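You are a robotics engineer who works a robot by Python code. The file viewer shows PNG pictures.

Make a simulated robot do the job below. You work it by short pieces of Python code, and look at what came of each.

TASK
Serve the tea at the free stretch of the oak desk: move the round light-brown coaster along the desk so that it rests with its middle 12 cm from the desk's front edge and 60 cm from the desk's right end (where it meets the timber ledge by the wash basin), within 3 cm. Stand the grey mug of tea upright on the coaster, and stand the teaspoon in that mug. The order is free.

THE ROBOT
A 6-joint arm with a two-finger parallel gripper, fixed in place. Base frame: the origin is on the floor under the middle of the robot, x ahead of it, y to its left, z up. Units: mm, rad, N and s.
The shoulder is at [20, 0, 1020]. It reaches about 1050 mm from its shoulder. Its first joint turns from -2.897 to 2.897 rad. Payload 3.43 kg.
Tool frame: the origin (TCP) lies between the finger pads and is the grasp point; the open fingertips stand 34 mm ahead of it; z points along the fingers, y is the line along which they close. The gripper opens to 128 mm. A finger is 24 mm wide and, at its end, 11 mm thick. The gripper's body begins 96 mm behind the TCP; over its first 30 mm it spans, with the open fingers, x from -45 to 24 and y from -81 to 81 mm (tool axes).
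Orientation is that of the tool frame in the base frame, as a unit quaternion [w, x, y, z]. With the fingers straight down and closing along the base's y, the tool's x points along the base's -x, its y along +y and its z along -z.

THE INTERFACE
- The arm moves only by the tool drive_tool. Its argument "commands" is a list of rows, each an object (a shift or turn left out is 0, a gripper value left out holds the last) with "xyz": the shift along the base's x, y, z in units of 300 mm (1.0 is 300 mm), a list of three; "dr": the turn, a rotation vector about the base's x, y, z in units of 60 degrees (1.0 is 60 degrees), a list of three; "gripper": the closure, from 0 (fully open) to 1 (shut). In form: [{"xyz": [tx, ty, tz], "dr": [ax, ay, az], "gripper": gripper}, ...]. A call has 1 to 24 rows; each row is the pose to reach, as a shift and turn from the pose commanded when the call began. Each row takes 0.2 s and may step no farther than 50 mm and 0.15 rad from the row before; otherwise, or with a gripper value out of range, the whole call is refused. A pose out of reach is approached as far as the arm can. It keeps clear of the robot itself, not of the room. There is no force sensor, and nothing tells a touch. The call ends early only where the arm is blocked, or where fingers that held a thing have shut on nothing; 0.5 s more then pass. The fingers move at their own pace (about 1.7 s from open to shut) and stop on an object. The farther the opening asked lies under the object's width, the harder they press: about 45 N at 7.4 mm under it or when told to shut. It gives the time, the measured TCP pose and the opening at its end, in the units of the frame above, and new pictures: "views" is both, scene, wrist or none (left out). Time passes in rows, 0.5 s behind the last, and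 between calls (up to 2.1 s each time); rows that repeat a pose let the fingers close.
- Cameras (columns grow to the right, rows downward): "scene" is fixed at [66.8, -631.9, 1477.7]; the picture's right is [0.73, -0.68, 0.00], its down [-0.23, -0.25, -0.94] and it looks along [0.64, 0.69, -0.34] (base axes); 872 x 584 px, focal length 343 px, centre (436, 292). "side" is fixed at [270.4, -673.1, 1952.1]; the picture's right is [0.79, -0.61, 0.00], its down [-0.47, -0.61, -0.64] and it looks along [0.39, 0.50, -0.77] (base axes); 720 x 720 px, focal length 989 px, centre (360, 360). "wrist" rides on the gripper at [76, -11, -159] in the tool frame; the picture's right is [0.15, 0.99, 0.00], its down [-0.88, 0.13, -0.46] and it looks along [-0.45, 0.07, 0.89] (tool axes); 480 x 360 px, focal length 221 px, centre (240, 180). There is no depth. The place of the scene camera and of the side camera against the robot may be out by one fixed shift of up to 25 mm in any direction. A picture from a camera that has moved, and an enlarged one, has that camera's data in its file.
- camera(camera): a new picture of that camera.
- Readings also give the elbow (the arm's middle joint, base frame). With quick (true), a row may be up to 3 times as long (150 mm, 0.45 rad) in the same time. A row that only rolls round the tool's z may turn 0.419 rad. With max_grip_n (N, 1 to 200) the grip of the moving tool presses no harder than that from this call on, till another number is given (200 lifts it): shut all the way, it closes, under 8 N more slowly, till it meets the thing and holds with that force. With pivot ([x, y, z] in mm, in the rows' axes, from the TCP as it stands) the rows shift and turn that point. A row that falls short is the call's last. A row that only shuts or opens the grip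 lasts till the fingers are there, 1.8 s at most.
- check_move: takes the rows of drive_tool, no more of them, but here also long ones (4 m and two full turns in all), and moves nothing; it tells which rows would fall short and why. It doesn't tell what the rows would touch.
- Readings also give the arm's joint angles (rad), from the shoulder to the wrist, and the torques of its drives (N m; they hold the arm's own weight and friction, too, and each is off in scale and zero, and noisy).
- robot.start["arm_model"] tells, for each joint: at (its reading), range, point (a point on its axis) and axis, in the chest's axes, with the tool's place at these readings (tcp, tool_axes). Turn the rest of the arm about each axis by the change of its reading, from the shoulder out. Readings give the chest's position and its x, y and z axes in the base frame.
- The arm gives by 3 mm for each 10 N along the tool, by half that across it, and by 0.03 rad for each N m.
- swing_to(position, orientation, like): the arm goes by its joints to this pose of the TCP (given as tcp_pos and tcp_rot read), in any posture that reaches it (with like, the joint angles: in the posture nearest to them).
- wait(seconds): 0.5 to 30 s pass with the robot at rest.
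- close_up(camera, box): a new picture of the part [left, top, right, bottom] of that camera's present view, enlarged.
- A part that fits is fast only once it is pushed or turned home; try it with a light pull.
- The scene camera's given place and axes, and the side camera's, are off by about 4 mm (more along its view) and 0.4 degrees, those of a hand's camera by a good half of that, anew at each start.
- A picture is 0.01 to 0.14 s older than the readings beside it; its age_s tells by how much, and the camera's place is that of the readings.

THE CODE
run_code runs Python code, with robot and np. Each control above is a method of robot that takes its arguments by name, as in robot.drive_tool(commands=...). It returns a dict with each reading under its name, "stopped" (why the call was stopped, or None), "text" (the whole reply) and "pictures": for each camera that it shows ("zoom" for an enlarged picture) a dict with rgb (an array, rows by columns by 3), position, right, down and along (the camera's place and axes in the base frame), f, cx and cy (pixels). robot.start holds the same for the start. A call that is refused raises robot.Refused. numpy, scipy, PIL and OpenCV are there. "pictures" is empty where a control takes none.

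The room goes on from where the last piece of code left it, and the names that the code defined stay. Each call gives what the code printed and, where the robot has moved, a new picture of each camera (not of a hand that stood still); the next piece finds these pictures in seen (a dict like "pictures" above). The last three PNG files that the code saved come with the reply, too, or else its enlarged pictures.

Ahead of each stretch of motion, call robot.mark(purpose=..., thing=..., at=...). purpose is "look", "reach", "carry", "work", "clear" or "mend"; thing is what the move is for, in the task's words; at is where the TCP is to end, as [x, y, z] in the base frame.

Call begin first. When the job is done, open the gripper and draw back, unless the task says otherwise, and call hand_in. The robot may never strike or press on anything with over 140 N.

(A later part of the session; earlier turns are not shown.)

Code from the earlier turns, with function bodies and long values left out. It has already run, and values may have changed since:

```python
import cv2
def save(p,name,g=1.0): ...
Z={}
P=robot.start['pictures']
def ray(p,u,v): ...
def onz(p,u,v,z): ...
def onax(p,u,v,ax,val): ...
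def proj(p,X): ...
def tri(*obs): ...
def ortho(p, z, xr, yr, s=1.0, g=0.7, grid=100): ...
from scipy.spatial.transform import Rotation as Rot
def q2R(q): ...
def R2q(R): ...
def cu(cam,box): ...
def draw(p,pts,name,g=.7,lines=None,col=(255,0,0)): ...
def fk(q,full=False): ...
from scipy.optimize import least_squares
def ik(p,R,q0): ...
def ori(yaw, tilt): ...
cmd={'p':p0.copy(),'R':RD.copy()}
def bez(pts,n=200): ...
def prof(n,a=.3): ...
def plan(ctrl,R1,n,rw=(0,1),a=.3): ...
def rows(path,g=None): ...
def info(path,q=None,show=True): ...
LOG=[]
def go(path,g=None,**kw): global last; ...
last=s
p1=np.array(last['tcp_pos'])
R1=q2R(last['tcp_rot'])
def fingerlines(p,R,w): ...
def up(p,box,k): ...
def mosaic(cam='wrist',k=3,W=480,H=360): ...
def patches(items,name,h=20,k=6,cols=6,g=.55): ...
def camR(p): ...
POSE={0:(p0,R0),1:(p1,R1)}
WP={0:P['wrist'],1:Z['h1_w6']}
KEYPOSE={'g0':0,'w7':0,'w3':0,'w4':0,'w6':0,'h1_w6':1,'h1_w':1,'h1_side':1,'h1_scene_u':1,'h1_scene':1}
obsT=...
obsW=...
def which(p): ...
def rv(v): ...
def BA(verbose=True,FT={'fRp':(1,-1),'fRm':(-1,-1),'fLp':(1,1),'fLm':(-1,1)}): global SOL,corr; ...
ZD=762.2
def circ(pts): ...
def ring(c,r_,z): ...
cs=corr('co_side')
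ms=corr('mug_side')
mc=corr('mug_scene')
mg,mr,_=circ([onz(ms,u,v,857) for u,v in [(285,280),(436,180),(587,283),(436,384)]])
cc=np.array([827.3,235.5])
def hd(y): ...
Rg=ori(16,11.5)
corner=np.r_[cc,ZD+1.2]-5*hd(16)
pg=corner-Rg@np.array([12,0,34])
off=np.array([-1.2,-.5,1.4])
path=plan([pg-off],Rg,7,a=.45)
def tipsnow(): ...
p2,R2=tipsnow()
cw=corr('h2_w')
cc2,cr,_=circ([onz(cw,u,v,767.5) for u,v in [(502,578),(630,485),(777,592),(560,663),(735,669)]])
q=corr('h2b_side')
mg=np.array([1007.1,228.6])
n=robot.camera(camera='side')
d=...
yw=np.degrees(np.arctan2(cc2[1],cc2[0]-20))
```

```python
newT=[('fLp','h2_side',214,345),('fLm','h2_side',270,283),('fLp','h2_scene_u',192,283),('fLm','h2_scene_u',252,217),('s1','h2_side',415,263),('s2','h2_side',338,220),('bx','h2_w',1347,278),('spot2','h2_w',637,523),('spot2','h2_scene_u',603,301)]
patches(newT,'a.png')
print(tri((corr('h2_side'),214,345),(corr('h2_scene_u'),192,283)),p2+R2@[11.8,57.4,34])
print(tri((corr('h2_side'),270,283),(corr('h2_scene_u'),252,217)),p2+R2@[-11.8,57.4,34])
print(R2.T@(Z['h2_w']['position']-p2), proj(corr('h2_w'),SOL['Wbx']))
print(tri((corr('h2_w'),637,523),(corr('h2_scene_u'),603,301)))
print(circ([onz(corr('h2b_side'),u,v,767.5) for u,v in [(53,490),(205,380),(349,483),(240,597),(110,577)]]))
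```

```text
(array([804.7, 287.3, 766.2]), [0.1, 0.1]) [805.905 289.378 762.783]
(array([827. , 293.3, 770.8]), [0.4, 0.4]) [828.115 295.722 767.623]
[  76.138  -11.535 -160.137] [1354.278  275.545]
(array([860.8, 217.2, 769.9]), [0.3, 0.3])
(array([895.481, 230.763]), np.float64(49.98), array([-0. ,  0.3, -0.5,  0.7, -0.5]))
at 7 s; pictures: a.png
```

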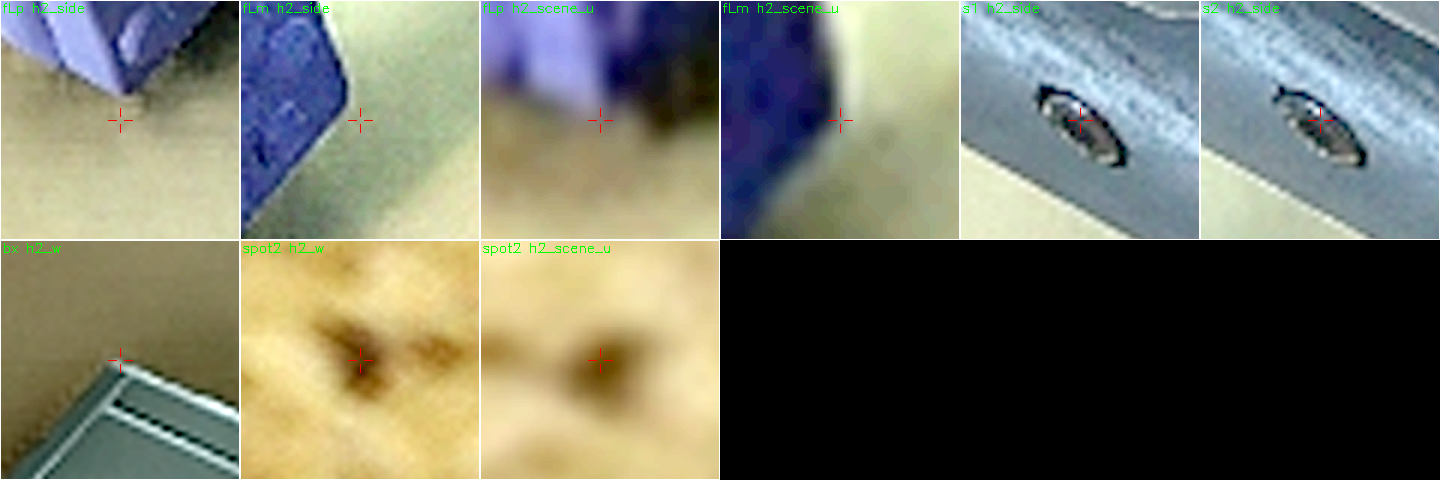

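```python
POSE[2]=(p2,R2);WP[2]=Z['h2_w'];WID={0:128,1:128,2:113}
KEYPOSE.update({'h2_side':2,'h2_scene_u':2,'h2_w':2})
obsT+=[('fLp','h2_side',214.5,341.7),('fLm','h2_side',268.5,279),('fLp','h2_scene_u',194,283),('fLm','h2_scene_u',252,217),('s1','h2_side',415.3,264),('s2','h2_side',338,221)]
obsW+=[('bx','h2_w',1346,277.7),('spot2','h2_w',637,523),('spot2','h2_scene_u',602.5,302)]
def BA(verbose=True,FT={'fRp':(1,-1),'fRm':(-1,-1),'fLp':(1,1),'fLm':(-1,1)}):
    global corr,SOL,POSEC
    Mp=np.array([76.,-11,-159])
    MR=Rot.from_matrix([POSE[i][1].T@camR(WP[i]) for i in WP]).mean().as_matrix()
    Mp=np.mean([Mp]*3+[POSE[i][1].T@(WP[i]['position']-POSE[i][0]) for i in WP],0)
    names={};x0=[];sig=[]
    def add(n,v,sg): names[n]=slice(len(x0),len(x0)+len(v));x0.extend(v);sig.extend(sg if hasattr(sg,'__len__') else [sg]*len(v))
    add('shift',[0,0,0],12)
    for c in('scene','side'): add(c+'p',[0,0,0],3);add(c+'r',[0,0,0],.005)
    add('wp',[0,0,0],2);add('wr',[0,0,0],.003)
    for i in POSE: add('pp%d'%i,[0,0,0],1.1);add('pr%d'%i,[0,0,0],.003)
    add('fing',[11.5,64.7,34],[1,.7,.5])
    for n in sorted({o[0] for o in obsW}): add('W'+n,list(tri(*[(Z[k],u,v) for m,k,u,v in obsW if m==n])[0]),1e4)
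    for n in sorted({o[0] for o in obsT}-set(FT)):
        X=tri(*[(Z[k],u,v) for m,k,u,v in obsT if m==n and KEYPOSE[k]==1])[0];add('T'+n,list(R1.T@(X-p1)),1e4)
    x0=np.array(x0,float);sig=np.array(sig,float)
    def pose(x,i): return POSE[i][0]+x[names['pp%d'%i]],rv(x[names['pr%d'%i]])@POSE[i][1]
    def cam(x,p,i=None):
        c=which(p);q=dict(p)
        if c=='wrist':
            if i is None: R=camR(p)@MR.T;t=p['position']-R@Mp
            elif isinstance(i,tuple): t,R=i
            else: t,R=pose(x,i)
            q['position']=t+R@(Mp+x[names['wp']]);C=R@rv(x[names['wr']])@MR
        else:
            q['position']=p['position']+x[names['shift']]+x[names[c+'p']];C=rv(x[names[c+'r']])@camR(p)
        q['right'],q['down'],q['along']=C.T;return q
    keys={o[1] for o in obsT+obsW}
    def res(x,show=False):
        r_=[(x-x0)/sig];C={k:cam(x,Z[k],KEYPOSE.get(k)) for k in keys}
        for i in WP:
            t,R=pose(x,i);r_.append((t+R@Mp-WP[i]['position'])/1.1);r_.append(Rot.from_matrix(R@MR@camR(WP[i]).T).as_rotvec()/.003)
        for typ,L in(('T',obsT),('W',obsW)):
            for n,k,u,v in L:
                if typ=='W': X=x[names['W'+n]]
                else:
                    dw=np.array([0,(128-WID[KEYPOSE[k]])/2,0])
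                    Xt=(x[names['fing']]-dw)*np.array([*FT[n],1]) if n in FT else x[names['T'+n]]+(dw if n[0]=='m' else 0)
                    t,R=pose(x,KEYPOSE[k]);X=t+R@Xt
                e=proj(C[k],X)-[u,v];sg=np.hypot(.6,.2*C[k]['f']/np.linalg.norm(X-C[k]['position']))*(3 if n=='cord' else 1)
                if show and np.abs(e/sg).max()>1.8: print(n,k,e)
                r_.append(e/sg)
        r_.append([(x[names['W'+a]][2]-x[names['W'+b]][2])/.2 for a,b in[('bx','b2'),('h1r','h1l'),('spot','spot2')]])
        return np.concatenate(r_)
    o=least_squares(res,x0,x_scale=np.minimum(sig,3));x=o.x;sd_=np.sqrt(np.diag(np.linalg.inv(o.jac.T@o.jac)))
    res(x,True);print('cost',o.cost)
    if verbose:
        for n,sl in names.items(): print(n,x[sl].round(4),sd_[sl].round(4))
    corr=lambda p,i=None: cam(x,Z[p],KEYPOSE.get(p)) if isinstance(p,str) else cam(x,p,i)
    SOL={n:x[sl] for n,sl in names.items()};POSEC={i:pose(x,i) for i in POSE}
BA()
for i in(1,2):
    t,R=POSEC[i];print(i,t,t-LOG[i-1][0],Rot.from_matrix(R@LOG[i-1][1].T).as_rotvec(),t+R@[11.8,-57,34],t+R@[11.8,57,34])
print(circ([onz(corr('h2_w'),u,v,SOL['Wspot'][2]-.5) for u,v in [(502,578),(630,485),(777,592),(560,663),(735,669)]]))
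```

```text
dc dr_side [-0.648 -2.377]
dc dr_scene [0.468 1.963]
dc w7 [-1.232 -0.506]
cost 28.719281367513375
shift [ 7.921  7.324 -9.856] [3.177 3.688 3.175]
scenep [-1.594 -0.821  1.685] [2.308 2.259 2.291]
scener [ 0.     0.001 -0.003] [0.002 0.001 0.002]
sidep [ 2.088  1.279 -2.301] [2.342 2.272 2.309]
sider [0.001 0.004 0.   ] [0.002 0.002 0.002]
wp [-1.43  -1.588  0.148] [0.424 0.455 0.708]
wr [-0.001 -0.002  0.004] [0.002 0.002 0.001]
pp0 [-0.61  0.07  0.35] [0.731 0.701 0.689]
pr0 [ 0.002 -0.    -0.001] [0.002 0.001 0.002]
pp1 [-0.548 -0.138 -0.95 ] [0.543 0.556 0.539]
pr1 [-0.001 -0.002  0.001] [0.001 0.001 0.002]
pp2 [0.163 0.045 0.847] [0.568 0.572 0.567]
pr2 [-0.001  0.001 -0.   ] [0.001 0.002 0.002]
fing [11.78  64.933 33.993] [0.076 0.21  0.487]
Wb2 [830.958 369.683 761.542] [0.788 0.879 0.956]
Wbt [714.221 357.51  833.142] [0.613 0.914 0.975]
Wbx [714.043 357.651 761.514] [0.617 0.77  0.944]
Wcord [ 900.698 -367.346  763.242] [5.761 2.669 6.373]
Wdc [653.435 201.357 718.655] [0.751 0.904 1.172]
We1 [985.603 318.624 768.141] [1.094 0.961 1.208]
We2 [982.794 346.31  767.835] [1.15  1.055 1.275]
Wh1l [654.122 488.727 644.857] [0.969 1.411 1.359]
Wh1r [654.052 349.084 644.876] [0.863 1.162 1.352]
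Wh2l [653.269 488.346 455.905] [1.293 1.891 2.208]
Wh2r [653.269 348.197 456.038] [1.291 1.663 2.09 ]
Wspot [793.13  222.254 767.499] [0.628 0.617 0.899]
Wspot2 [861.246 218.503 767.517] [0.767 0.682 0.892]
Tm1 [  6.729 -82.172 -89.705] [0.504 0.504 0.794]
Tm2 [ -6.288 -82.246 -89.78 ] [0.513 0.502 0.794]
Ts1 [  23.264  -53.161 -105.165] [0.375 0.37  0.661]
Ts2 [  23.119  -29.069 -105.055] [0.391 0.346 0.668]
1 [817.052 233.162 861.25 ] [-1.596 -0.73   1.121] [-0.003  0.002 -0.   ] [828.998 177.198 825.619] [797.589 286.785 825.333]
2 [826.263 235.445 799.247] [-2.219 -0.549  1.537] [ 0.002 -0.004 -0.001] [837.469 179.387 763.524] [806.17  289.006 763.585]
(array([894.364, 231.66 ]), np.float64(49.89), array([-0.2,  0.4, -0.7, -0.1,  0.6]))
at 7 s; pictures: none, as the robot has not moved
```

```python
ZD=761.5;cc2=np.array([894.5,231.4]);off=np.array([-1.9,-.6,1.3])
Rg=ori(14.7,25)
pg=np.r_[cc2,ZD+1.0]-2.5*hd(14.7)-Rg@[11.8,0,34]
path=plan([cmd['p']+[4,0,24],pg-off+[-6,-1,26],pg-off],Rg,9,a=.45,rw=(.1,.85));info(path)
print([round((p+off+R@[11.8,0,34])[2]-ZD,1) for p,R in path])
print(robot.check_move(commands=rows(path))['text'])
robot.mark(purpose='reach',thing='round light-brown coaster',at=pg.tolist())
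go(path)
p3,R3=tipsnow()
Z['h3_side']=cu('side',[250,230,370,350]);Z['h3_scene']=cu('scene',[365,300,510,397]);Z['h3_w']=mosaic()
draw(corr('h3_side'),[],'a.png',.55)
Z['h3_scene_u']=up(Z['h3_scene'],(300,240,600,460),3);save(Z['h3_scene_u'],'b.png',.55)
draw(corr('h3_w'),[],'c.png',.55,[ring(cc2,50,767)])
```

```text
[829. 236. 799.] step 1.4 rot 0.000 [-0.28  1.27  0.53 -0.    1.14  0.01] 0.0
[831. 236. 804.] step 5.9 rot 0.000 [-0.28  1.28  0.49 -0.    1.16  0.  ] 0.0
[839. 235. 812.] step 10.7 rot 0.041 [-0.28  1.26  0.53 -0.    1.11  0.01] 0.0
[852. 234. 816.] step 13.8 rot 0.056 [-0.27  1.25  0.55 -0.    1.04  0.01] 0.0
[867. 232. 815.] step 14.5 rot 0.058 [-0.27  1.25  0.56 -0.    0.98  0.01] 0.0
[880. 231. 811.] step 13.8 rot 0.056 [-0.26  1.26  0.57 -0.    0.9   0.01] 0.0
[888. 230. 804.] step 10.7 rot 0.025 [-0.26  1.28  0.55 -0.    0.87  0.  ] 0.0
[890. 230. 798.] step 5.9 rot 0.000 [-0.26  1.3   0.52 -0.    0.89  0.  ] 0.0
[890. 230. 797.] step 1.4 rot 0.000 [-0.26  1.31  0.51 -0.    0.89  0.  ] 0.0
[np.float64(3.2), np.float64(8.6), np.float64(15.5), np.float64(19.5), np.float64(19.3), np.float64(14.8), np.float64(7.6), np.float64(2.3), np.float64(1.0)]
every row is in reach
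t: 8.6
tcp_pos: [888.6, 230.2, 796.9]
tcp_rot: [0.215, -0.122, 0.969, 0.029]
width: 113.0
joint angles: [-0.258, 1.285, 0.0, 0.555, 0.002, 0.866, 0.007]
joint torques: [0.09, -35.83, -1.1, -11.46, -0.07, -0.64, -0.04]
elbow: [402.2, 100.9, 1093.0]
joints allow a turn about the tool's z of: [2.967, -2.967]
chest position: [0.7, -0.4, 1018.2]
chest axes: [[1.0, -0.0001, -0.0006], [0.0001, 1.0, 0.0], [0.0006, 0.0, 1.0]]
stopped None pos err [-1.828 -0.233 -0.101] rot err [ 0.004  0.    -0.005]
low corners [906.029 176.481 760.806] [877.928 285.931 761.228]
fk [887.604 228.784 798.048]
at 9 s; pictures: scene, wrist, side, a.png, b.png, c.png
```

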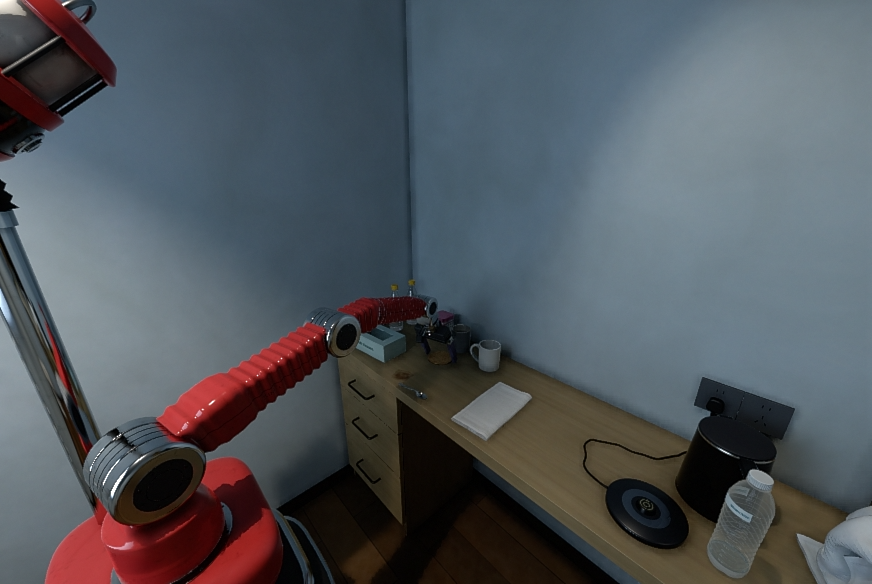

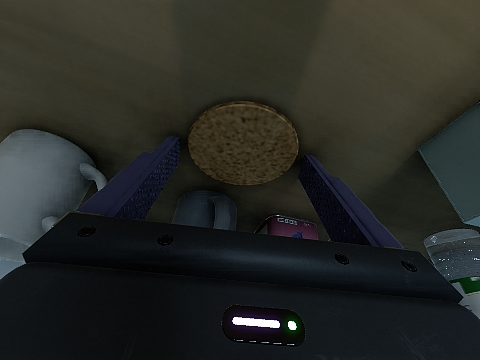

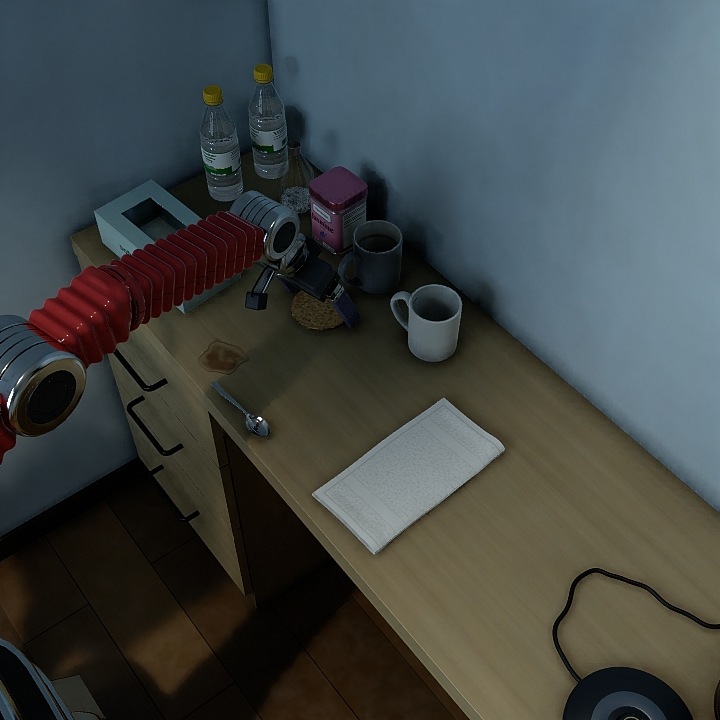

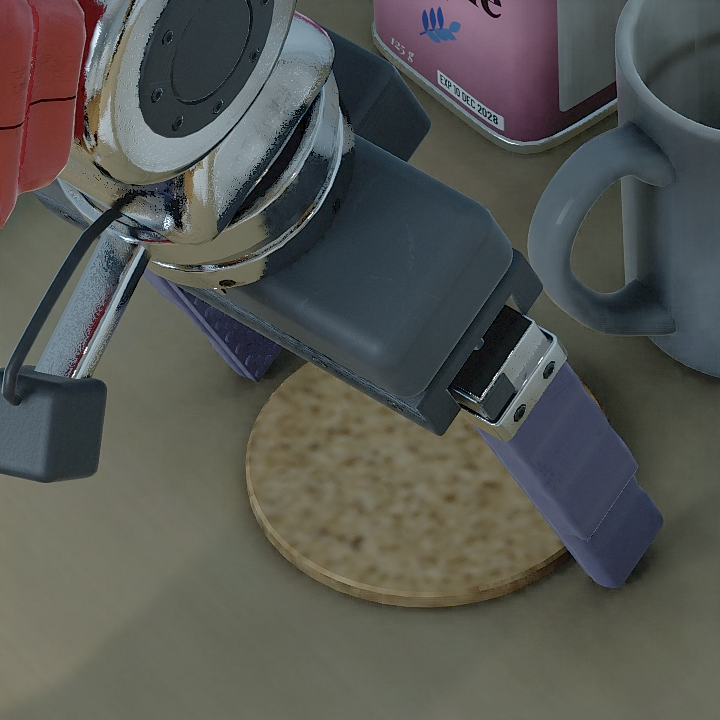

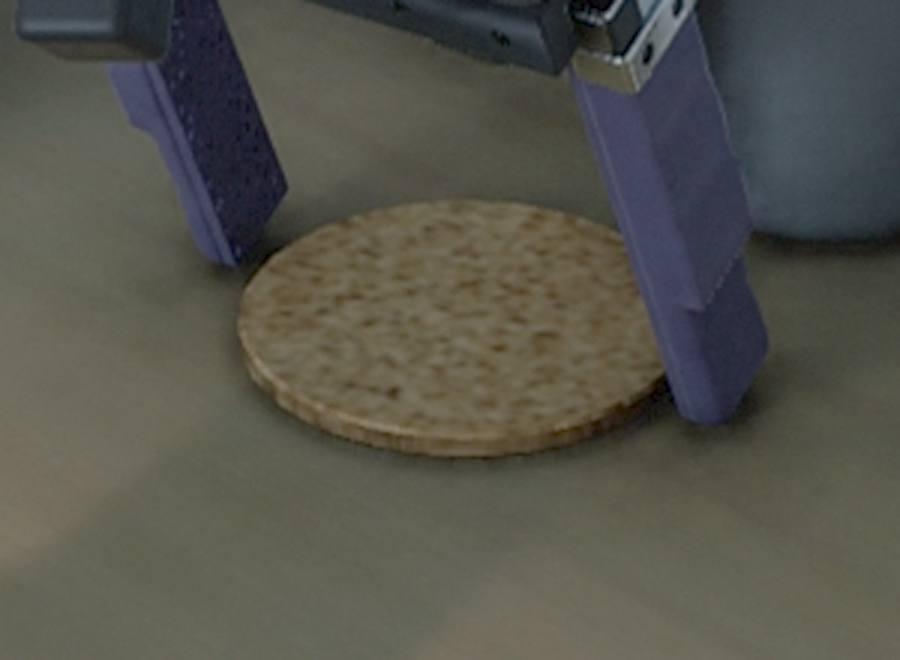

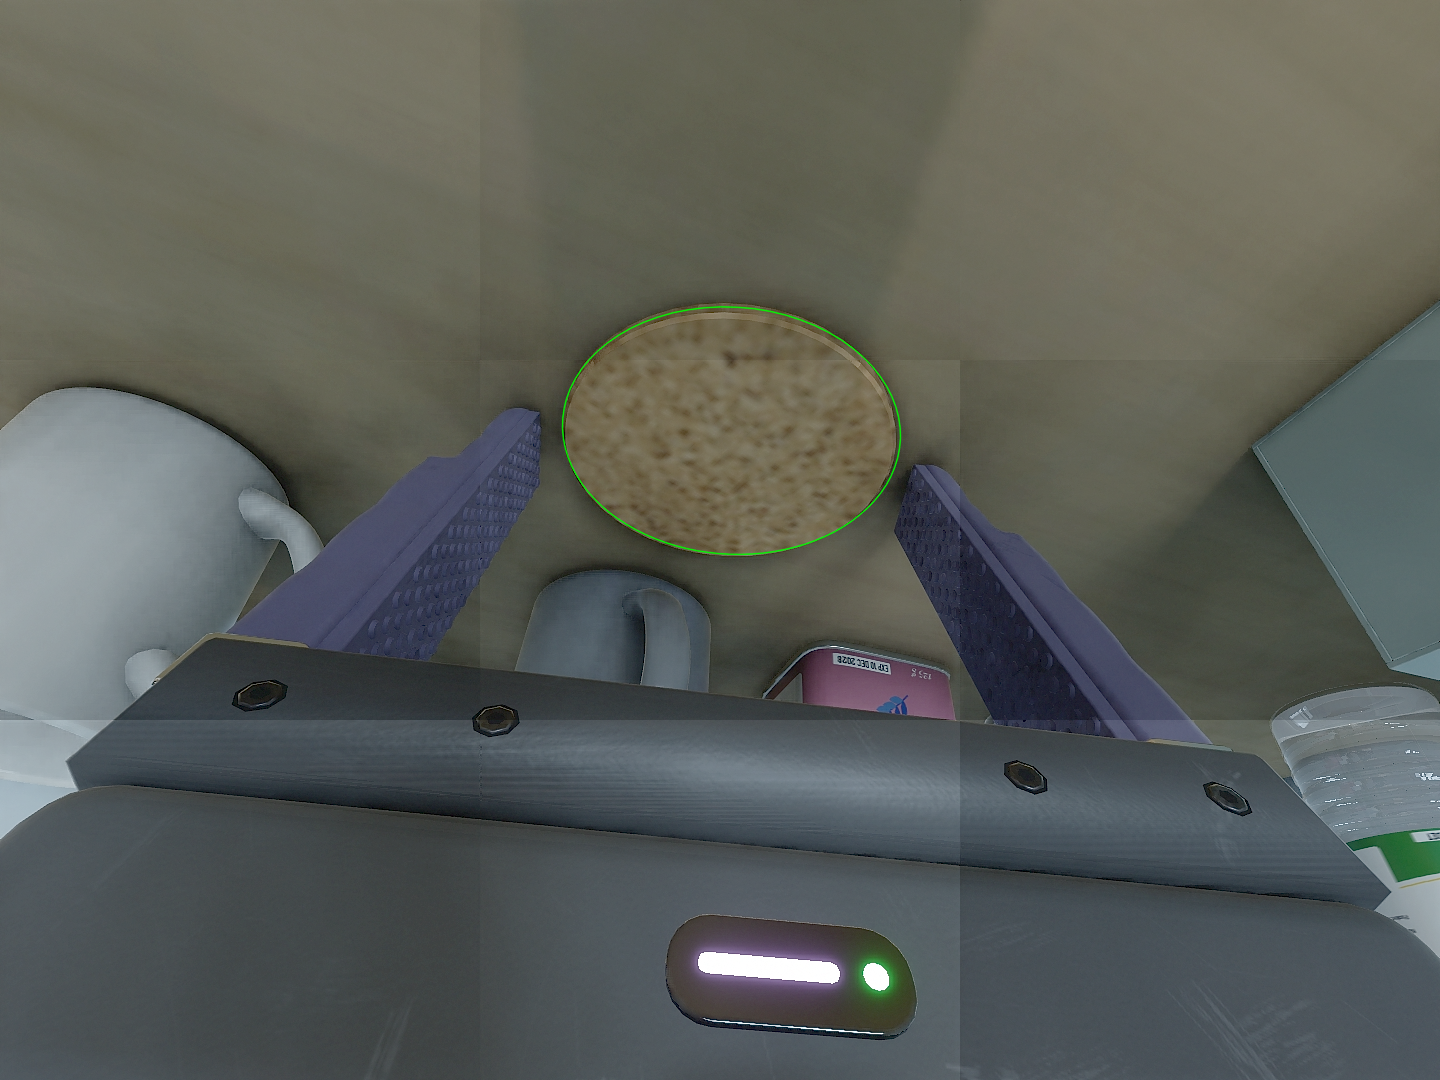

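```python
print(tri((corr('h3_side'),257,381),(corr('h3_scene_u'),234,266)))
robot.mark(purpose='reach',thing='round light-brown coaster',at=pg.tolist())
go([(cmd['p'],cmd['R'])],g=1.0,max_grip_n=18)
save(cu('wrist',[160,80,320,200]),'a.png',.55)
```

```text
(array([876.8, 286.7, 763.1]), [0.2, 0.2])
t: 10.0
tcp_pos: [888.9, 230.1, 798.1]
tcp_rot: [0.215, -0.122, 0.969, 0.029]
width: 98.3
joint angles: [-0.26, 1.286, 0.0, 0.548, 0.0, 0.871, 0.009]
joint torques: [0.13, -35.35, -0.98, -11.87, 0.01, -0.52, -0.09]
elbow: [403.7, 101.2, 1092.6]
joints allow a turn about the tool's z of: [2.967, -2.967]
chest position: [0.7, -0.4, 1018.2]
chest axes: [[1.0, -0.0001, -0.0006], [0.0001, 1.0, 0.0], [0.0006, 0.0, 1.0]]
stopped None pos err [-1.528 -0.333  1.099] rot err [ 0.004  0.    -0.005]
at 10 s; pictures: scene, wrist, side, a.png
```

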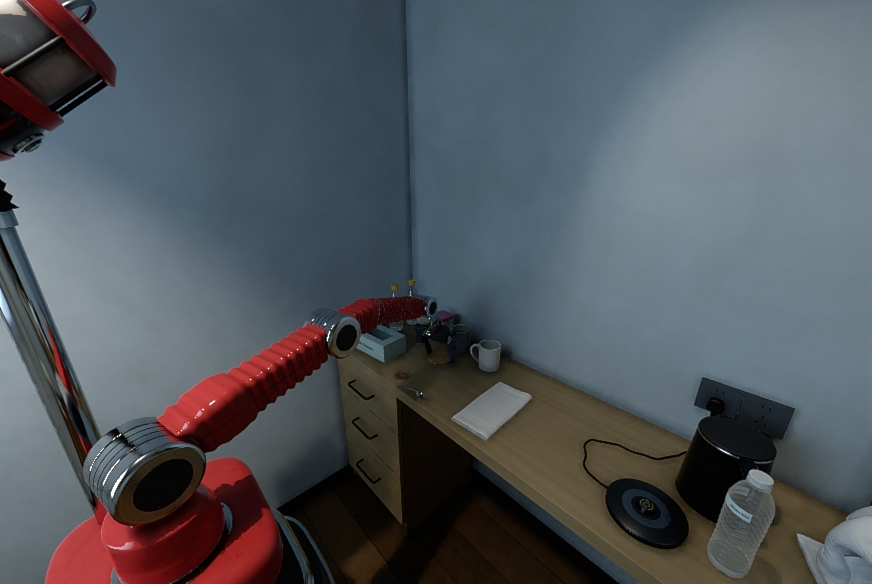

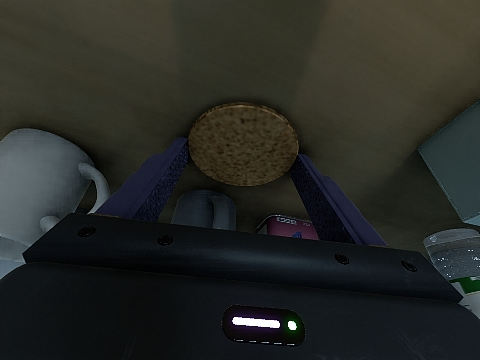

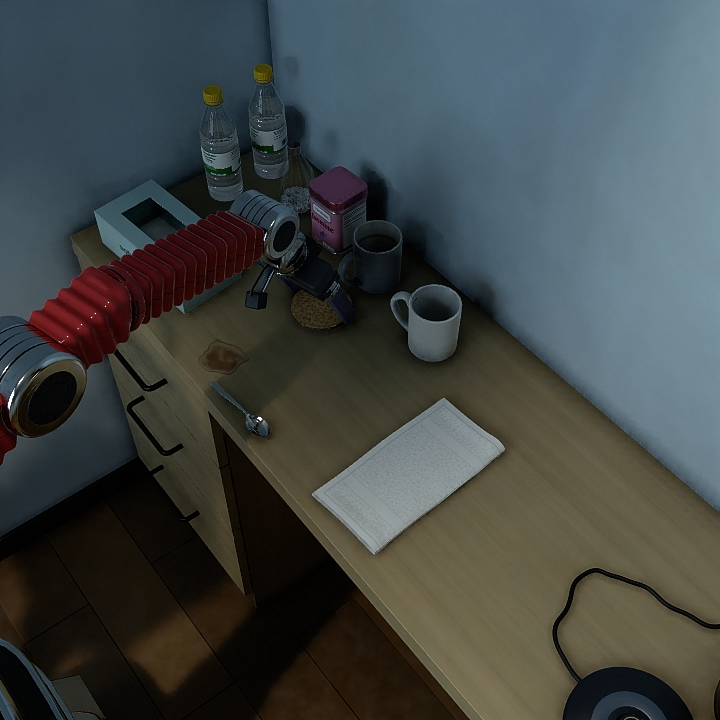

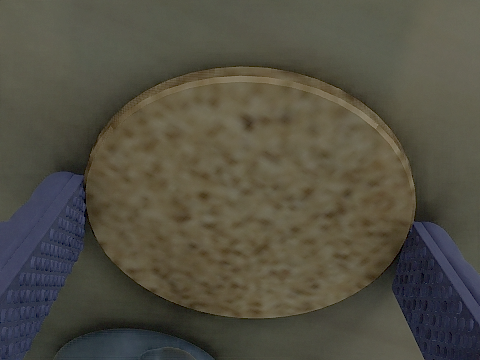

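```python
goal=np.array([772.3,-264.])
rel=cmd['R'].T@(np.r_[cc2,ZD]-(cmd['p']+off))
Rp=ori(-19,25);pp_=np.r_[goal,ZD]-Rp@rel
c0=cmd['p']
path=plan([c0+[-20,-3,12],c0+[-85,-30,45],[790,0,850],pp_-off+[0,25,55],pp_-off+[0,0,18]],Rp,22,rw=(.08,.95),a=.35);info(path)
robot.mark(purpose='carry',thing='round light-brown coaster',at=pp_.tolist())
go(path)
save(cu('wrist',[160,80,320,200]),'a.png',.55)
```

```text
[889. 230. 798.] step 1.4 rot 0.000 [-0.26  1.3   0.53 -0.    0.88  0.  ] 0.0
[884. 229. 801.] step 6.1 rot 0.000 [-0.26  1.26  0.6  -0.    0.85  0.  ] 0.0
[874. 226. 807.] step 12.5 rot 0.000 [-0.26  1.19  0.72 -0.    0.79  0.  ] 0.0
[858. 218. 815.] step 19.3 rot 0.000 [-0.26  1.11  0.86  0.    0.73 -0.  ] 0.0
[839. 204. 825.] step 25.7 rot 0.026 [-0.25  1.02  1.01 -0.01  0.68  0.02] 0.0
[822. 180. 834.] step 30.9 rot 0.038 [-0.23  0.94  1.14 -0.02  0.63  0.05] 0.0
[810. 148. 840.] step 34.5 rot 0.043 [-0.19  0.88  1.23 -0.03  0.59  0.06] 0.0
[802. 113. 844.] step 36.2 rot 0.044 [-0.15  0.84  1.3  -0.03  0.56  0.07] 0.0
[797.  77. 846.] step 36.3 rot 0.045 [-0.11  0.82  1.34 -0.04  0.55  0.07] 0.0
[793.  41. 847.] step 36.3 rot 0.045 [-0.06  0.8   1.37 -0.04  0.54  0.07] 0.0
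[790.   5. 849.] step 36.3 rot 0.045 [-0.01  0.79  1.39 -0.03  0.53  0.07] 0.0
[787. -31. 849.] step 36.3 rot 0.045 [ 0.04  0.78  1.4  -0.03  0.52  0.06] 0.0
[784. -68. 850.] step 36.3 rot 0.045 [ 0.08  0.78  1.4  -0.03  0.52  0.06] 0.0
[ 780. -104.  850.] step 36.3 rot 0.045 [ 0.13  0.78  1.4  -0.03  0.53  0.05] 0.0
[ 777. -140.  849.] step 36.2 rot 0.044 [ 0.18  0.79  1.39 -0.02  0.53  0.05] 0.0
[ 774. -174.  846.] step 34.6 rot 0.042 [ 0.22  0.8   1.37 -0.02  0.53  0.04] 0.0
[ 772. -205.  842.] step 30.9 rot 0.038 [ 0.26  0.82  1.35 -0.02  0.54  0.04] 0.0
[ 770. -229.  835.] step 25.6 rot 0.031 [ 0.29  0.84  1.33 -0.02  0.54  0.04] 0.0
[ 769. -247.  828.] step 19.1 rot 0.014 [ 0.32  0.86  1.31 -0.01  0.53  0.03] 0.0
[ 768. -257.  821.] step 12.3 rot 0.000 [ 0.33  0.88  1.3  -0.    0.53  0.  ] 0.0
[ 768. -261.  816.] step 6.0 rot 0.000 [ 0.33  0.89  1.29  0.    0.52 -0.01] 0.0
[ 768. -261.  815.] step 1.3 rot 0.000 [ 0.34  0.89  1.29  0.    0.52 -0.01] 0.0
t: 14.6
tcp_pos: [764.8, -260.8, 816.5]
tcp_rot: [0.213, 0.161, 0.963, -0.035]
width: 98.3
joint angles: [0.337, 0.876, 0.0, 1.306, 0.007, 0.524, -0.012]
joint torques: [0.16, -30.91, -1.07, -10.62, 0.05, -0.67, -0.08]
elbow: [333.7, -112.4, 1246.2]
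joints allow a turn about the tool's z of: [2.967, -2.967]
chest position: [0.6, -0.4, 1018.2]
chest axes: [[1.0, 0.0, -0.0005], [0.0, 1.0, 0.0], [0.0005, 0.0, 1.0]]
stopped None pos err [-3.562  0.59   1.499] rot err [0.001 0.001 0.001]
at 15 s; pictures: scene, wrist, side, a.png
```

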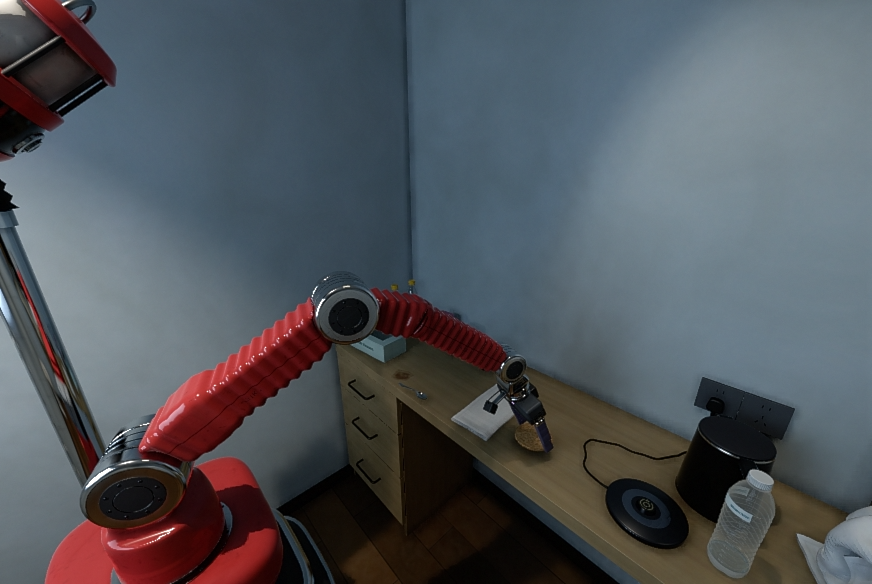

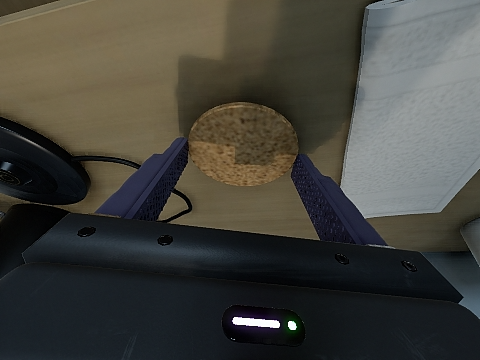

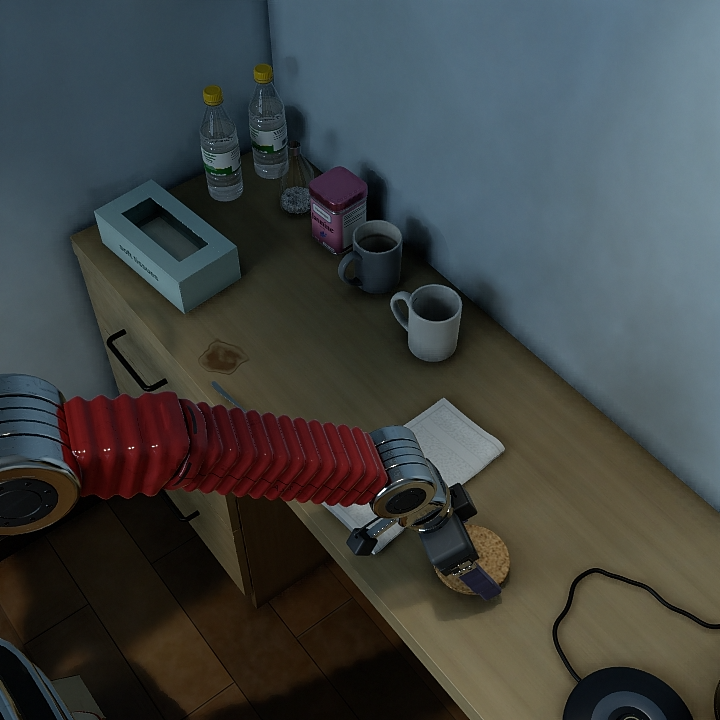

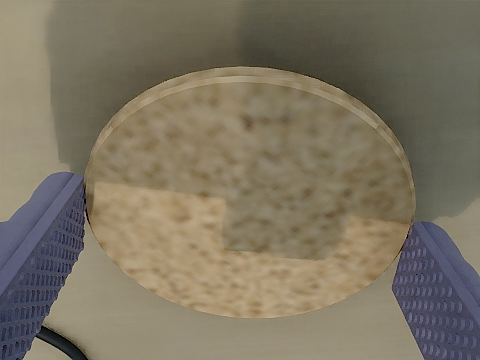

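```python
wq=corr(seen['wrist']);print('edge',onz(wq,0,23,ZD),onz(wq,80,3,ZD))
path=plan([pp_-off+[.5,0,0]],Rp,4,a=.5)
robot.mark(purpose='carry',thing='round light-brown coaster',at=pp_.tolist())
go(path)
robot.mark(purpose='clear',thing='round light-brown coaster',at=pp_.tolist())
go([(cmd['p'],cmd['R'])],g=1-112/128)
Z['h4_side']=cu('side',[410,500,530,620]);Z['h4_scene']=cu('scene',[455,385,600,482]);Z['h4_w']=mosaic()
p4,R4=tipsnow()
Z['mug_side2']=cu('side',[305,190,425,310])
draw(corr('mug_side2'),[],'a.png',.6,[ring(mg,39.4,857.5)])
draw(corr('h4_scene'),[],'b.png',.6,[ring(goal,50,767)])
draw(corr('h4_w'),[],'c.png',.6,[ring(goal,50,767),[[652.3,-500,ZD],[652.3,-250,ZD]]])
```

```text
edge [ 649.506 -410.136  761.5  ] [ 650.498 -345.64   761.5  ]
t: 15.7
tcp_pos: [766.9, -260.4, 798.4]
tcp_rot: [0.213, 0.161, 0.963, -0.035]
width: 98.3
joint angles: [0.337, 0.906, 0.0, 1.302, 0.007, 0.497, -0.012]
joint torques: [0.44, -31.25, -0.99, -10.2, -0.04, -0.58, -0.01]
elbow: [339.8, -110.0, 1232.7]
joints allow a turn about the tool's z of: [2.967, -2.967]
chest position: [0.6, -0.4, 1018.2]
chest axes: [[1.0, 0.0, -0.0005], [0.0, 1.0, 0.0], [0.0005, 0.0, 1.0]]
stopped None pos err [-1.962  0.99   1.399] rot err [0.001 0.001 0.001]
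t: 16.5
tcp_pos: [766.3, -260.7, 797.3]
tcp_rot: [0.213, 0.161, 0.963, -0.036]
width: 112.1
joint angles: [0.337, 0.904, 0.0, 1.306, 0.007, 0.497, -0.01]
joint torques: [0.11, -30.56, -1.07, -10.64, -0.04, -0.56, -0.04]
elbow: [340.7, -114.5, 1231.2]
joints allow a turn about the tool's z of: [2.967, -2.967]
chest position: [0.6, -0.4, 1018.2]
chest axes: [[1.0, 0.0, -0.0005], [0.0, 1.0, 0.0], [0.0005, 0.0, 1.0]]
stopped None pos err [-2.562  0.69   0.299] rot err [-0.     0.001  0.   ]
low corners [ 751.325 -314.851  761.453] [ 787.806 -208.854  761.369]
fk [ 765.678 -260.869  799.69 ]
at 17 s; pictures: scene, wrist, side, a.png, b.png, c.png
```

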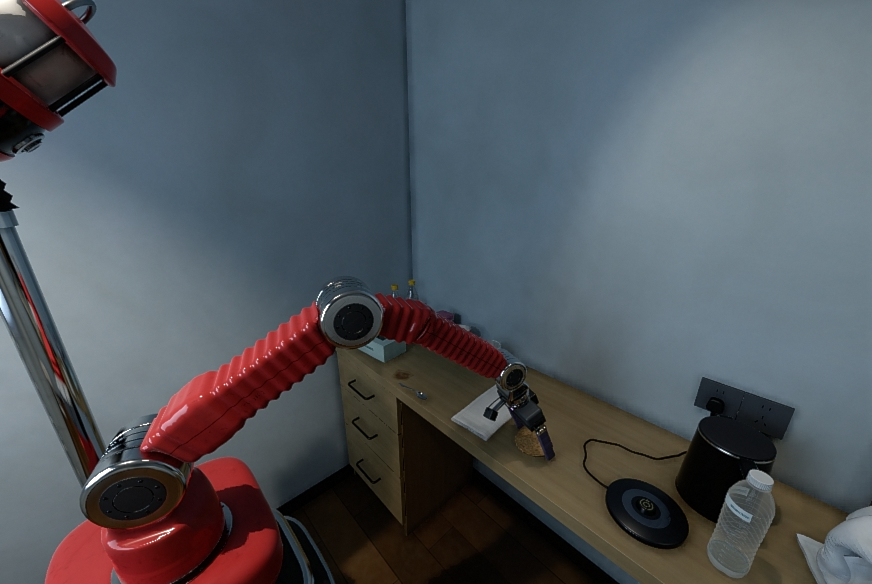

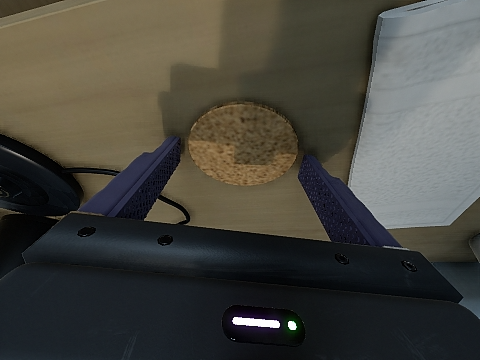

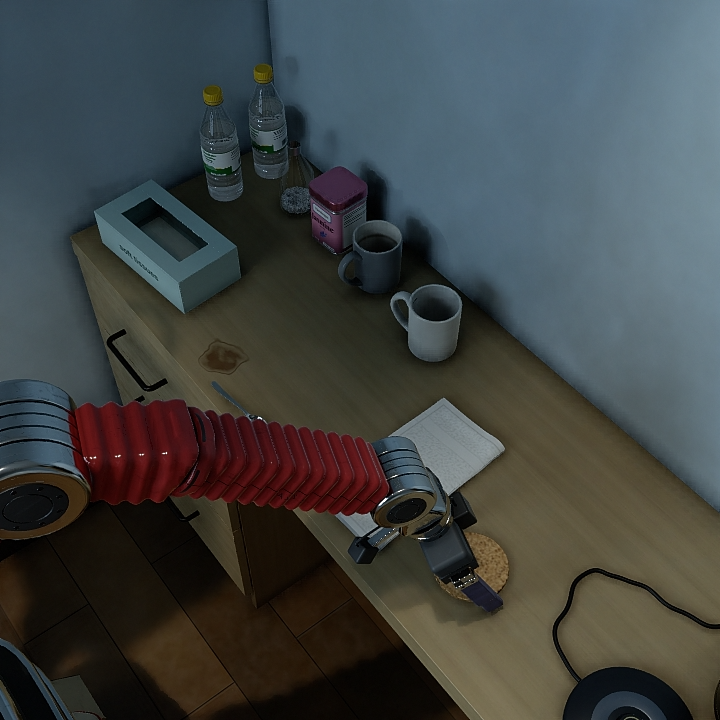

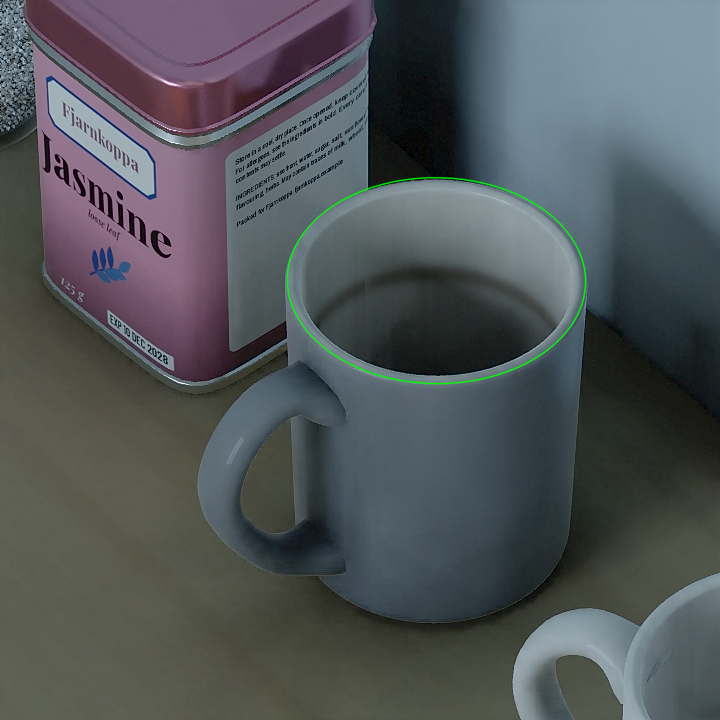

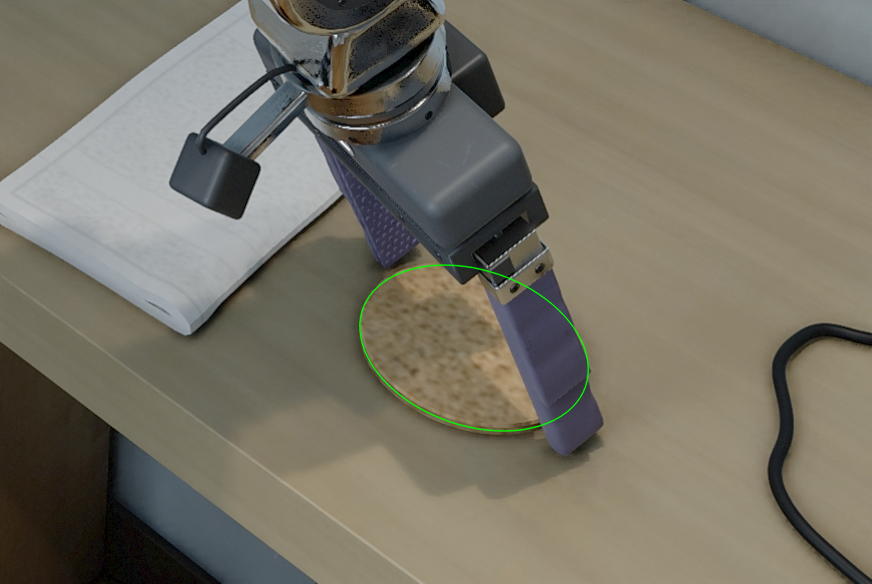

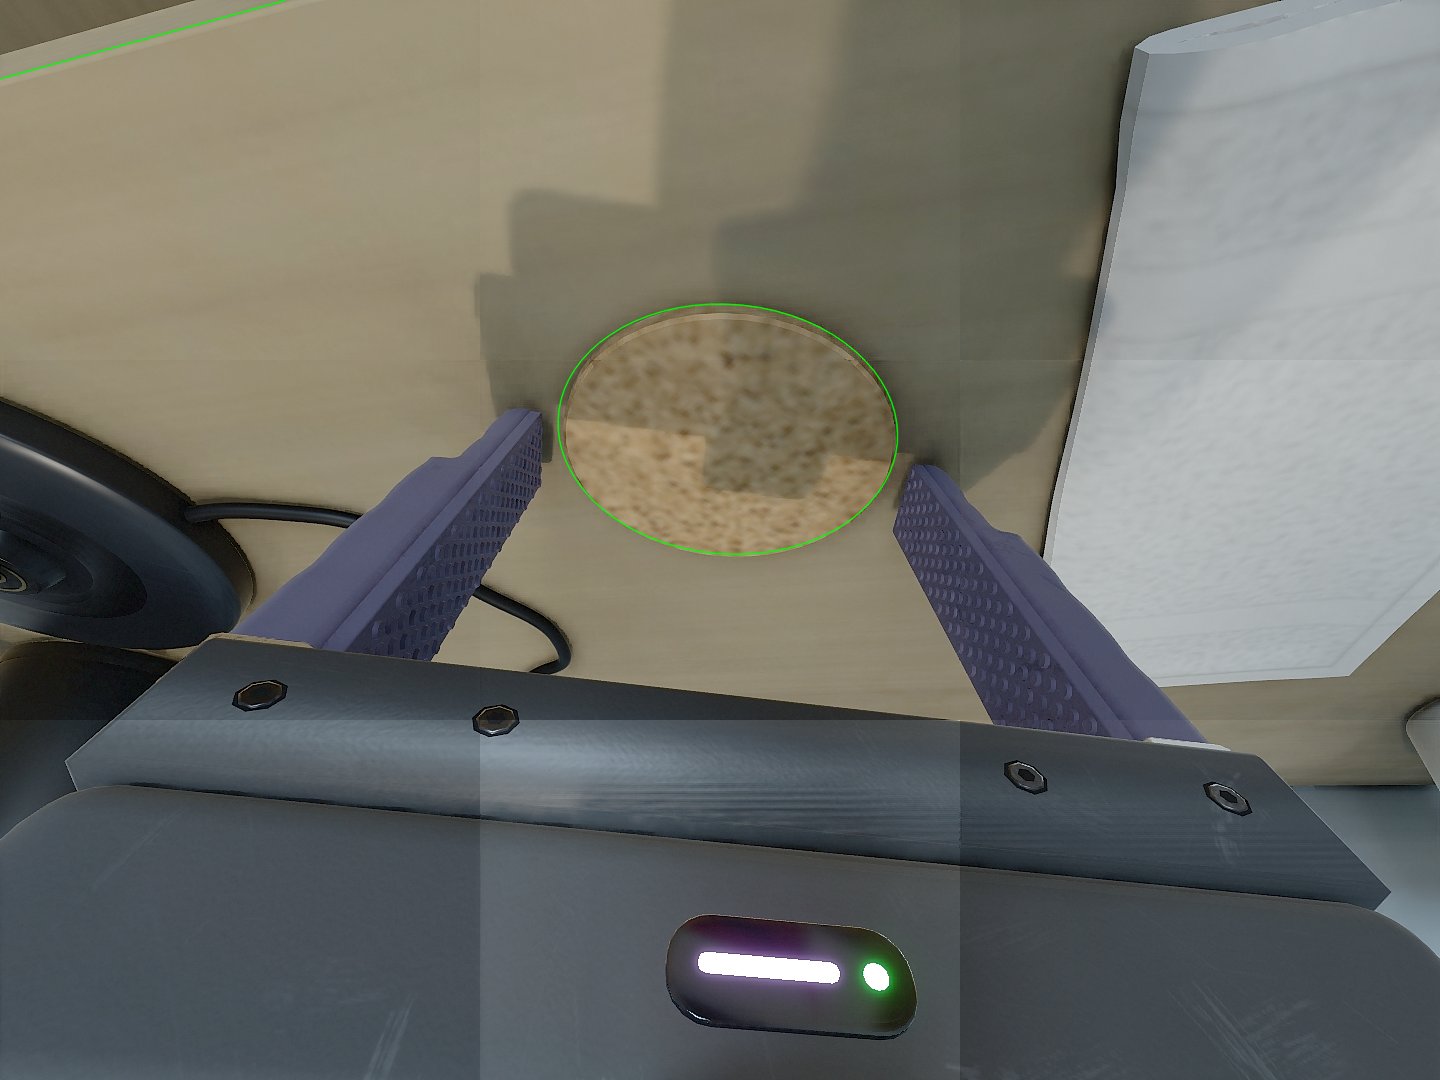

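```python
ms=corr('mug_side');mc=corr('mug_scene')
print('mug',tri((ms,436,280),(mc,428,262)))
print('white handle',tri((ms,513,680),(mc,483,390)),tri((corr('d1'),515,290),(mc,492,405),(corr('h3_w'),308,550)))
print('tin',onz(ms,195,392,ZD),onz(ms,240,380,ZD),onz(ms,286,350,ZD))
Z['h4_cam']=cu('side',[320,480,440,600]);save(Z['h4_cam'],'a.png',.55)
def az(p): return np.degrees(np.arctan2(p[1]+.4,p[0]-22))
def radial(ctrl,t0,t1,n,rw=(0,1),a=.3):
    path=plan(ctrl,cmd['R'],n,a=a)
    with np.errstate(invalid='ignore'): ss=prof(n,a)
    u=np.clip((ss-rw[0])/(rw[1]-rw[0]),0,1)
    return [(p,ori(az(p),t0+(t1-t0)*ui)) for (p,_),ui in zip(path,u)]
mg=np.array([1007.2,228.6]);TM=70
Rm=ori(az(mg),TM);pm=np.r_[mg,ZD+60]-10*Rm[:,2]
pre=pm-115*hd(az(mg))+[0,0,55]
c0=cmd['p']
path=radial([c0+[-5,2,60],[765,-150,915],[800,120,925],pre-off-40*hd(13)+[0,-10,20],pre-off],25,TM,21,rw=(.06,.95));info(path)
print(ik(pm,Rm,np.array([-.2,1.4,0,.6,0,-.2,0])))
print(robot.check_move(commands=rows(path))['text'])
```

```text
mug (array([1007.1,  228.4,  857. ]), [0.1, 0.1])
white handle (array([955.1, 130.8, 819.2]), [0.1, 0.1]) (array([956.9, 124.5, 804.5]), [1.7, 5.0, 6.4])
tin [988.996 313.526 761.5  ] [1001.939  309.516  761.5  ] [1019.623  311.108  761.5  ]
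[ 769. -261.  799.] step 1.8 rot 0.005 [ 0.34  0.91  1.29 -0.    0.5   0.  ] 0.0
[ 768. -261.  807.] step 8.1 rot 0.001 [ 0.33  0.9   1.3  -0.    0.51  0.  ] 0.0
[ 767. -257.  823.] step 16.1 rot 0.004 [ 0.33  0.87  1.31 -0.    0.53  0.  ] 0.0
[ 766. -246.  844.] step 24.1 rot 0.030 [ 0.32  0.82  1.35 -0.    0.51  0.  ] 0.0
[ 766. -224.  865.] step 30.7 rot 0.056 [ 0.29  0.76  1.42 -0.    0.45  0.  ] 0.0
[ 766. -194.  883.] step 34.8 rot 0.067 [ 0.25  0.7   1.5  -0.    0.37  0.  ] 0.0
[ 768. -160.  895.] step 36.0 rot 0.072 [ 0.21  0.66  1.57 -0.    0.29  0.  ] 0.0
[ 771. -125.  904.] step 36.1 rot 0.073 [ 0.16  0.62  1.63 -0.    0.21  0.  ] 0.0
[775. -90. 910.] step 36.1 rot 0.074 [ 0.12  0.6   1.67 -0.    0.13  0.  ] 0.0
[779. -54. 914.] step 36.1 rot 0.074 [ 0.07  0.59  1.71 -0.01  0.04  0.01] 0.0
[784. -19. 917.] step 36.1 rot 0.074 [ 0.02  0.59  1.74  0.01 -0.04 -0.01] 0.0
[790.  17. 919.] step 36.1 rot 0.074 [-0.02  0.6   1.75  0.   -0.12 -0.  ] 0.0
[797.  52. 919.] step 36.1 rot 0.073 [-0.07  0.62  1.75 -0.   -0.2  -0.  ] 0.0
[805.  87. 917.] step 36.1 rot 0.072 [-0.11  0.65  1.74 -0.   -0.27  0.  ] 0.0
[817. 121. 913.] step 36.0 rot 0.070 [-0.15  0.69  1.71 -0.   -0.35  0.  ] 0.0
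[833. 152. 907.] step 34.8 rot 0.065 [-0.18  0.75  1.66 -0.   -0.41  0.  ] 0.0
[851. 175. 898.] step 30.6 rot 0.054 [-0.21  0.82  1.59 -0.   -0.45  0.  ] 0.0
[868. 189. 889.] step 24.0 rot 0.037 [-0.22  0.88  1.52 -0.   -0.48  0.  ] 0.0
[880. 197. 883.] step 16.0 rot 0.006 [-0.23  0.91  1.46 -0.   -0.46  0.  ] 0.0
[887. 200. 879.] step 8.0 rot 0.002 [-0.23  0.93  1.43 -0.   -0.45  0.  ] 0.0
[888. 201. 879.] step 1.7 rot 0.000 [-0.23  0.94  1.43 -0.   -0.45  0.  ] 0.0
(array([-0.228,  1.345,  0.   ,  0.731, -0.003, -0.156,  0.002]), np.float64(3.692270489114835e-13))
every row is in reach
at 17 s; pictures: scene, wrist, side, a.png
```

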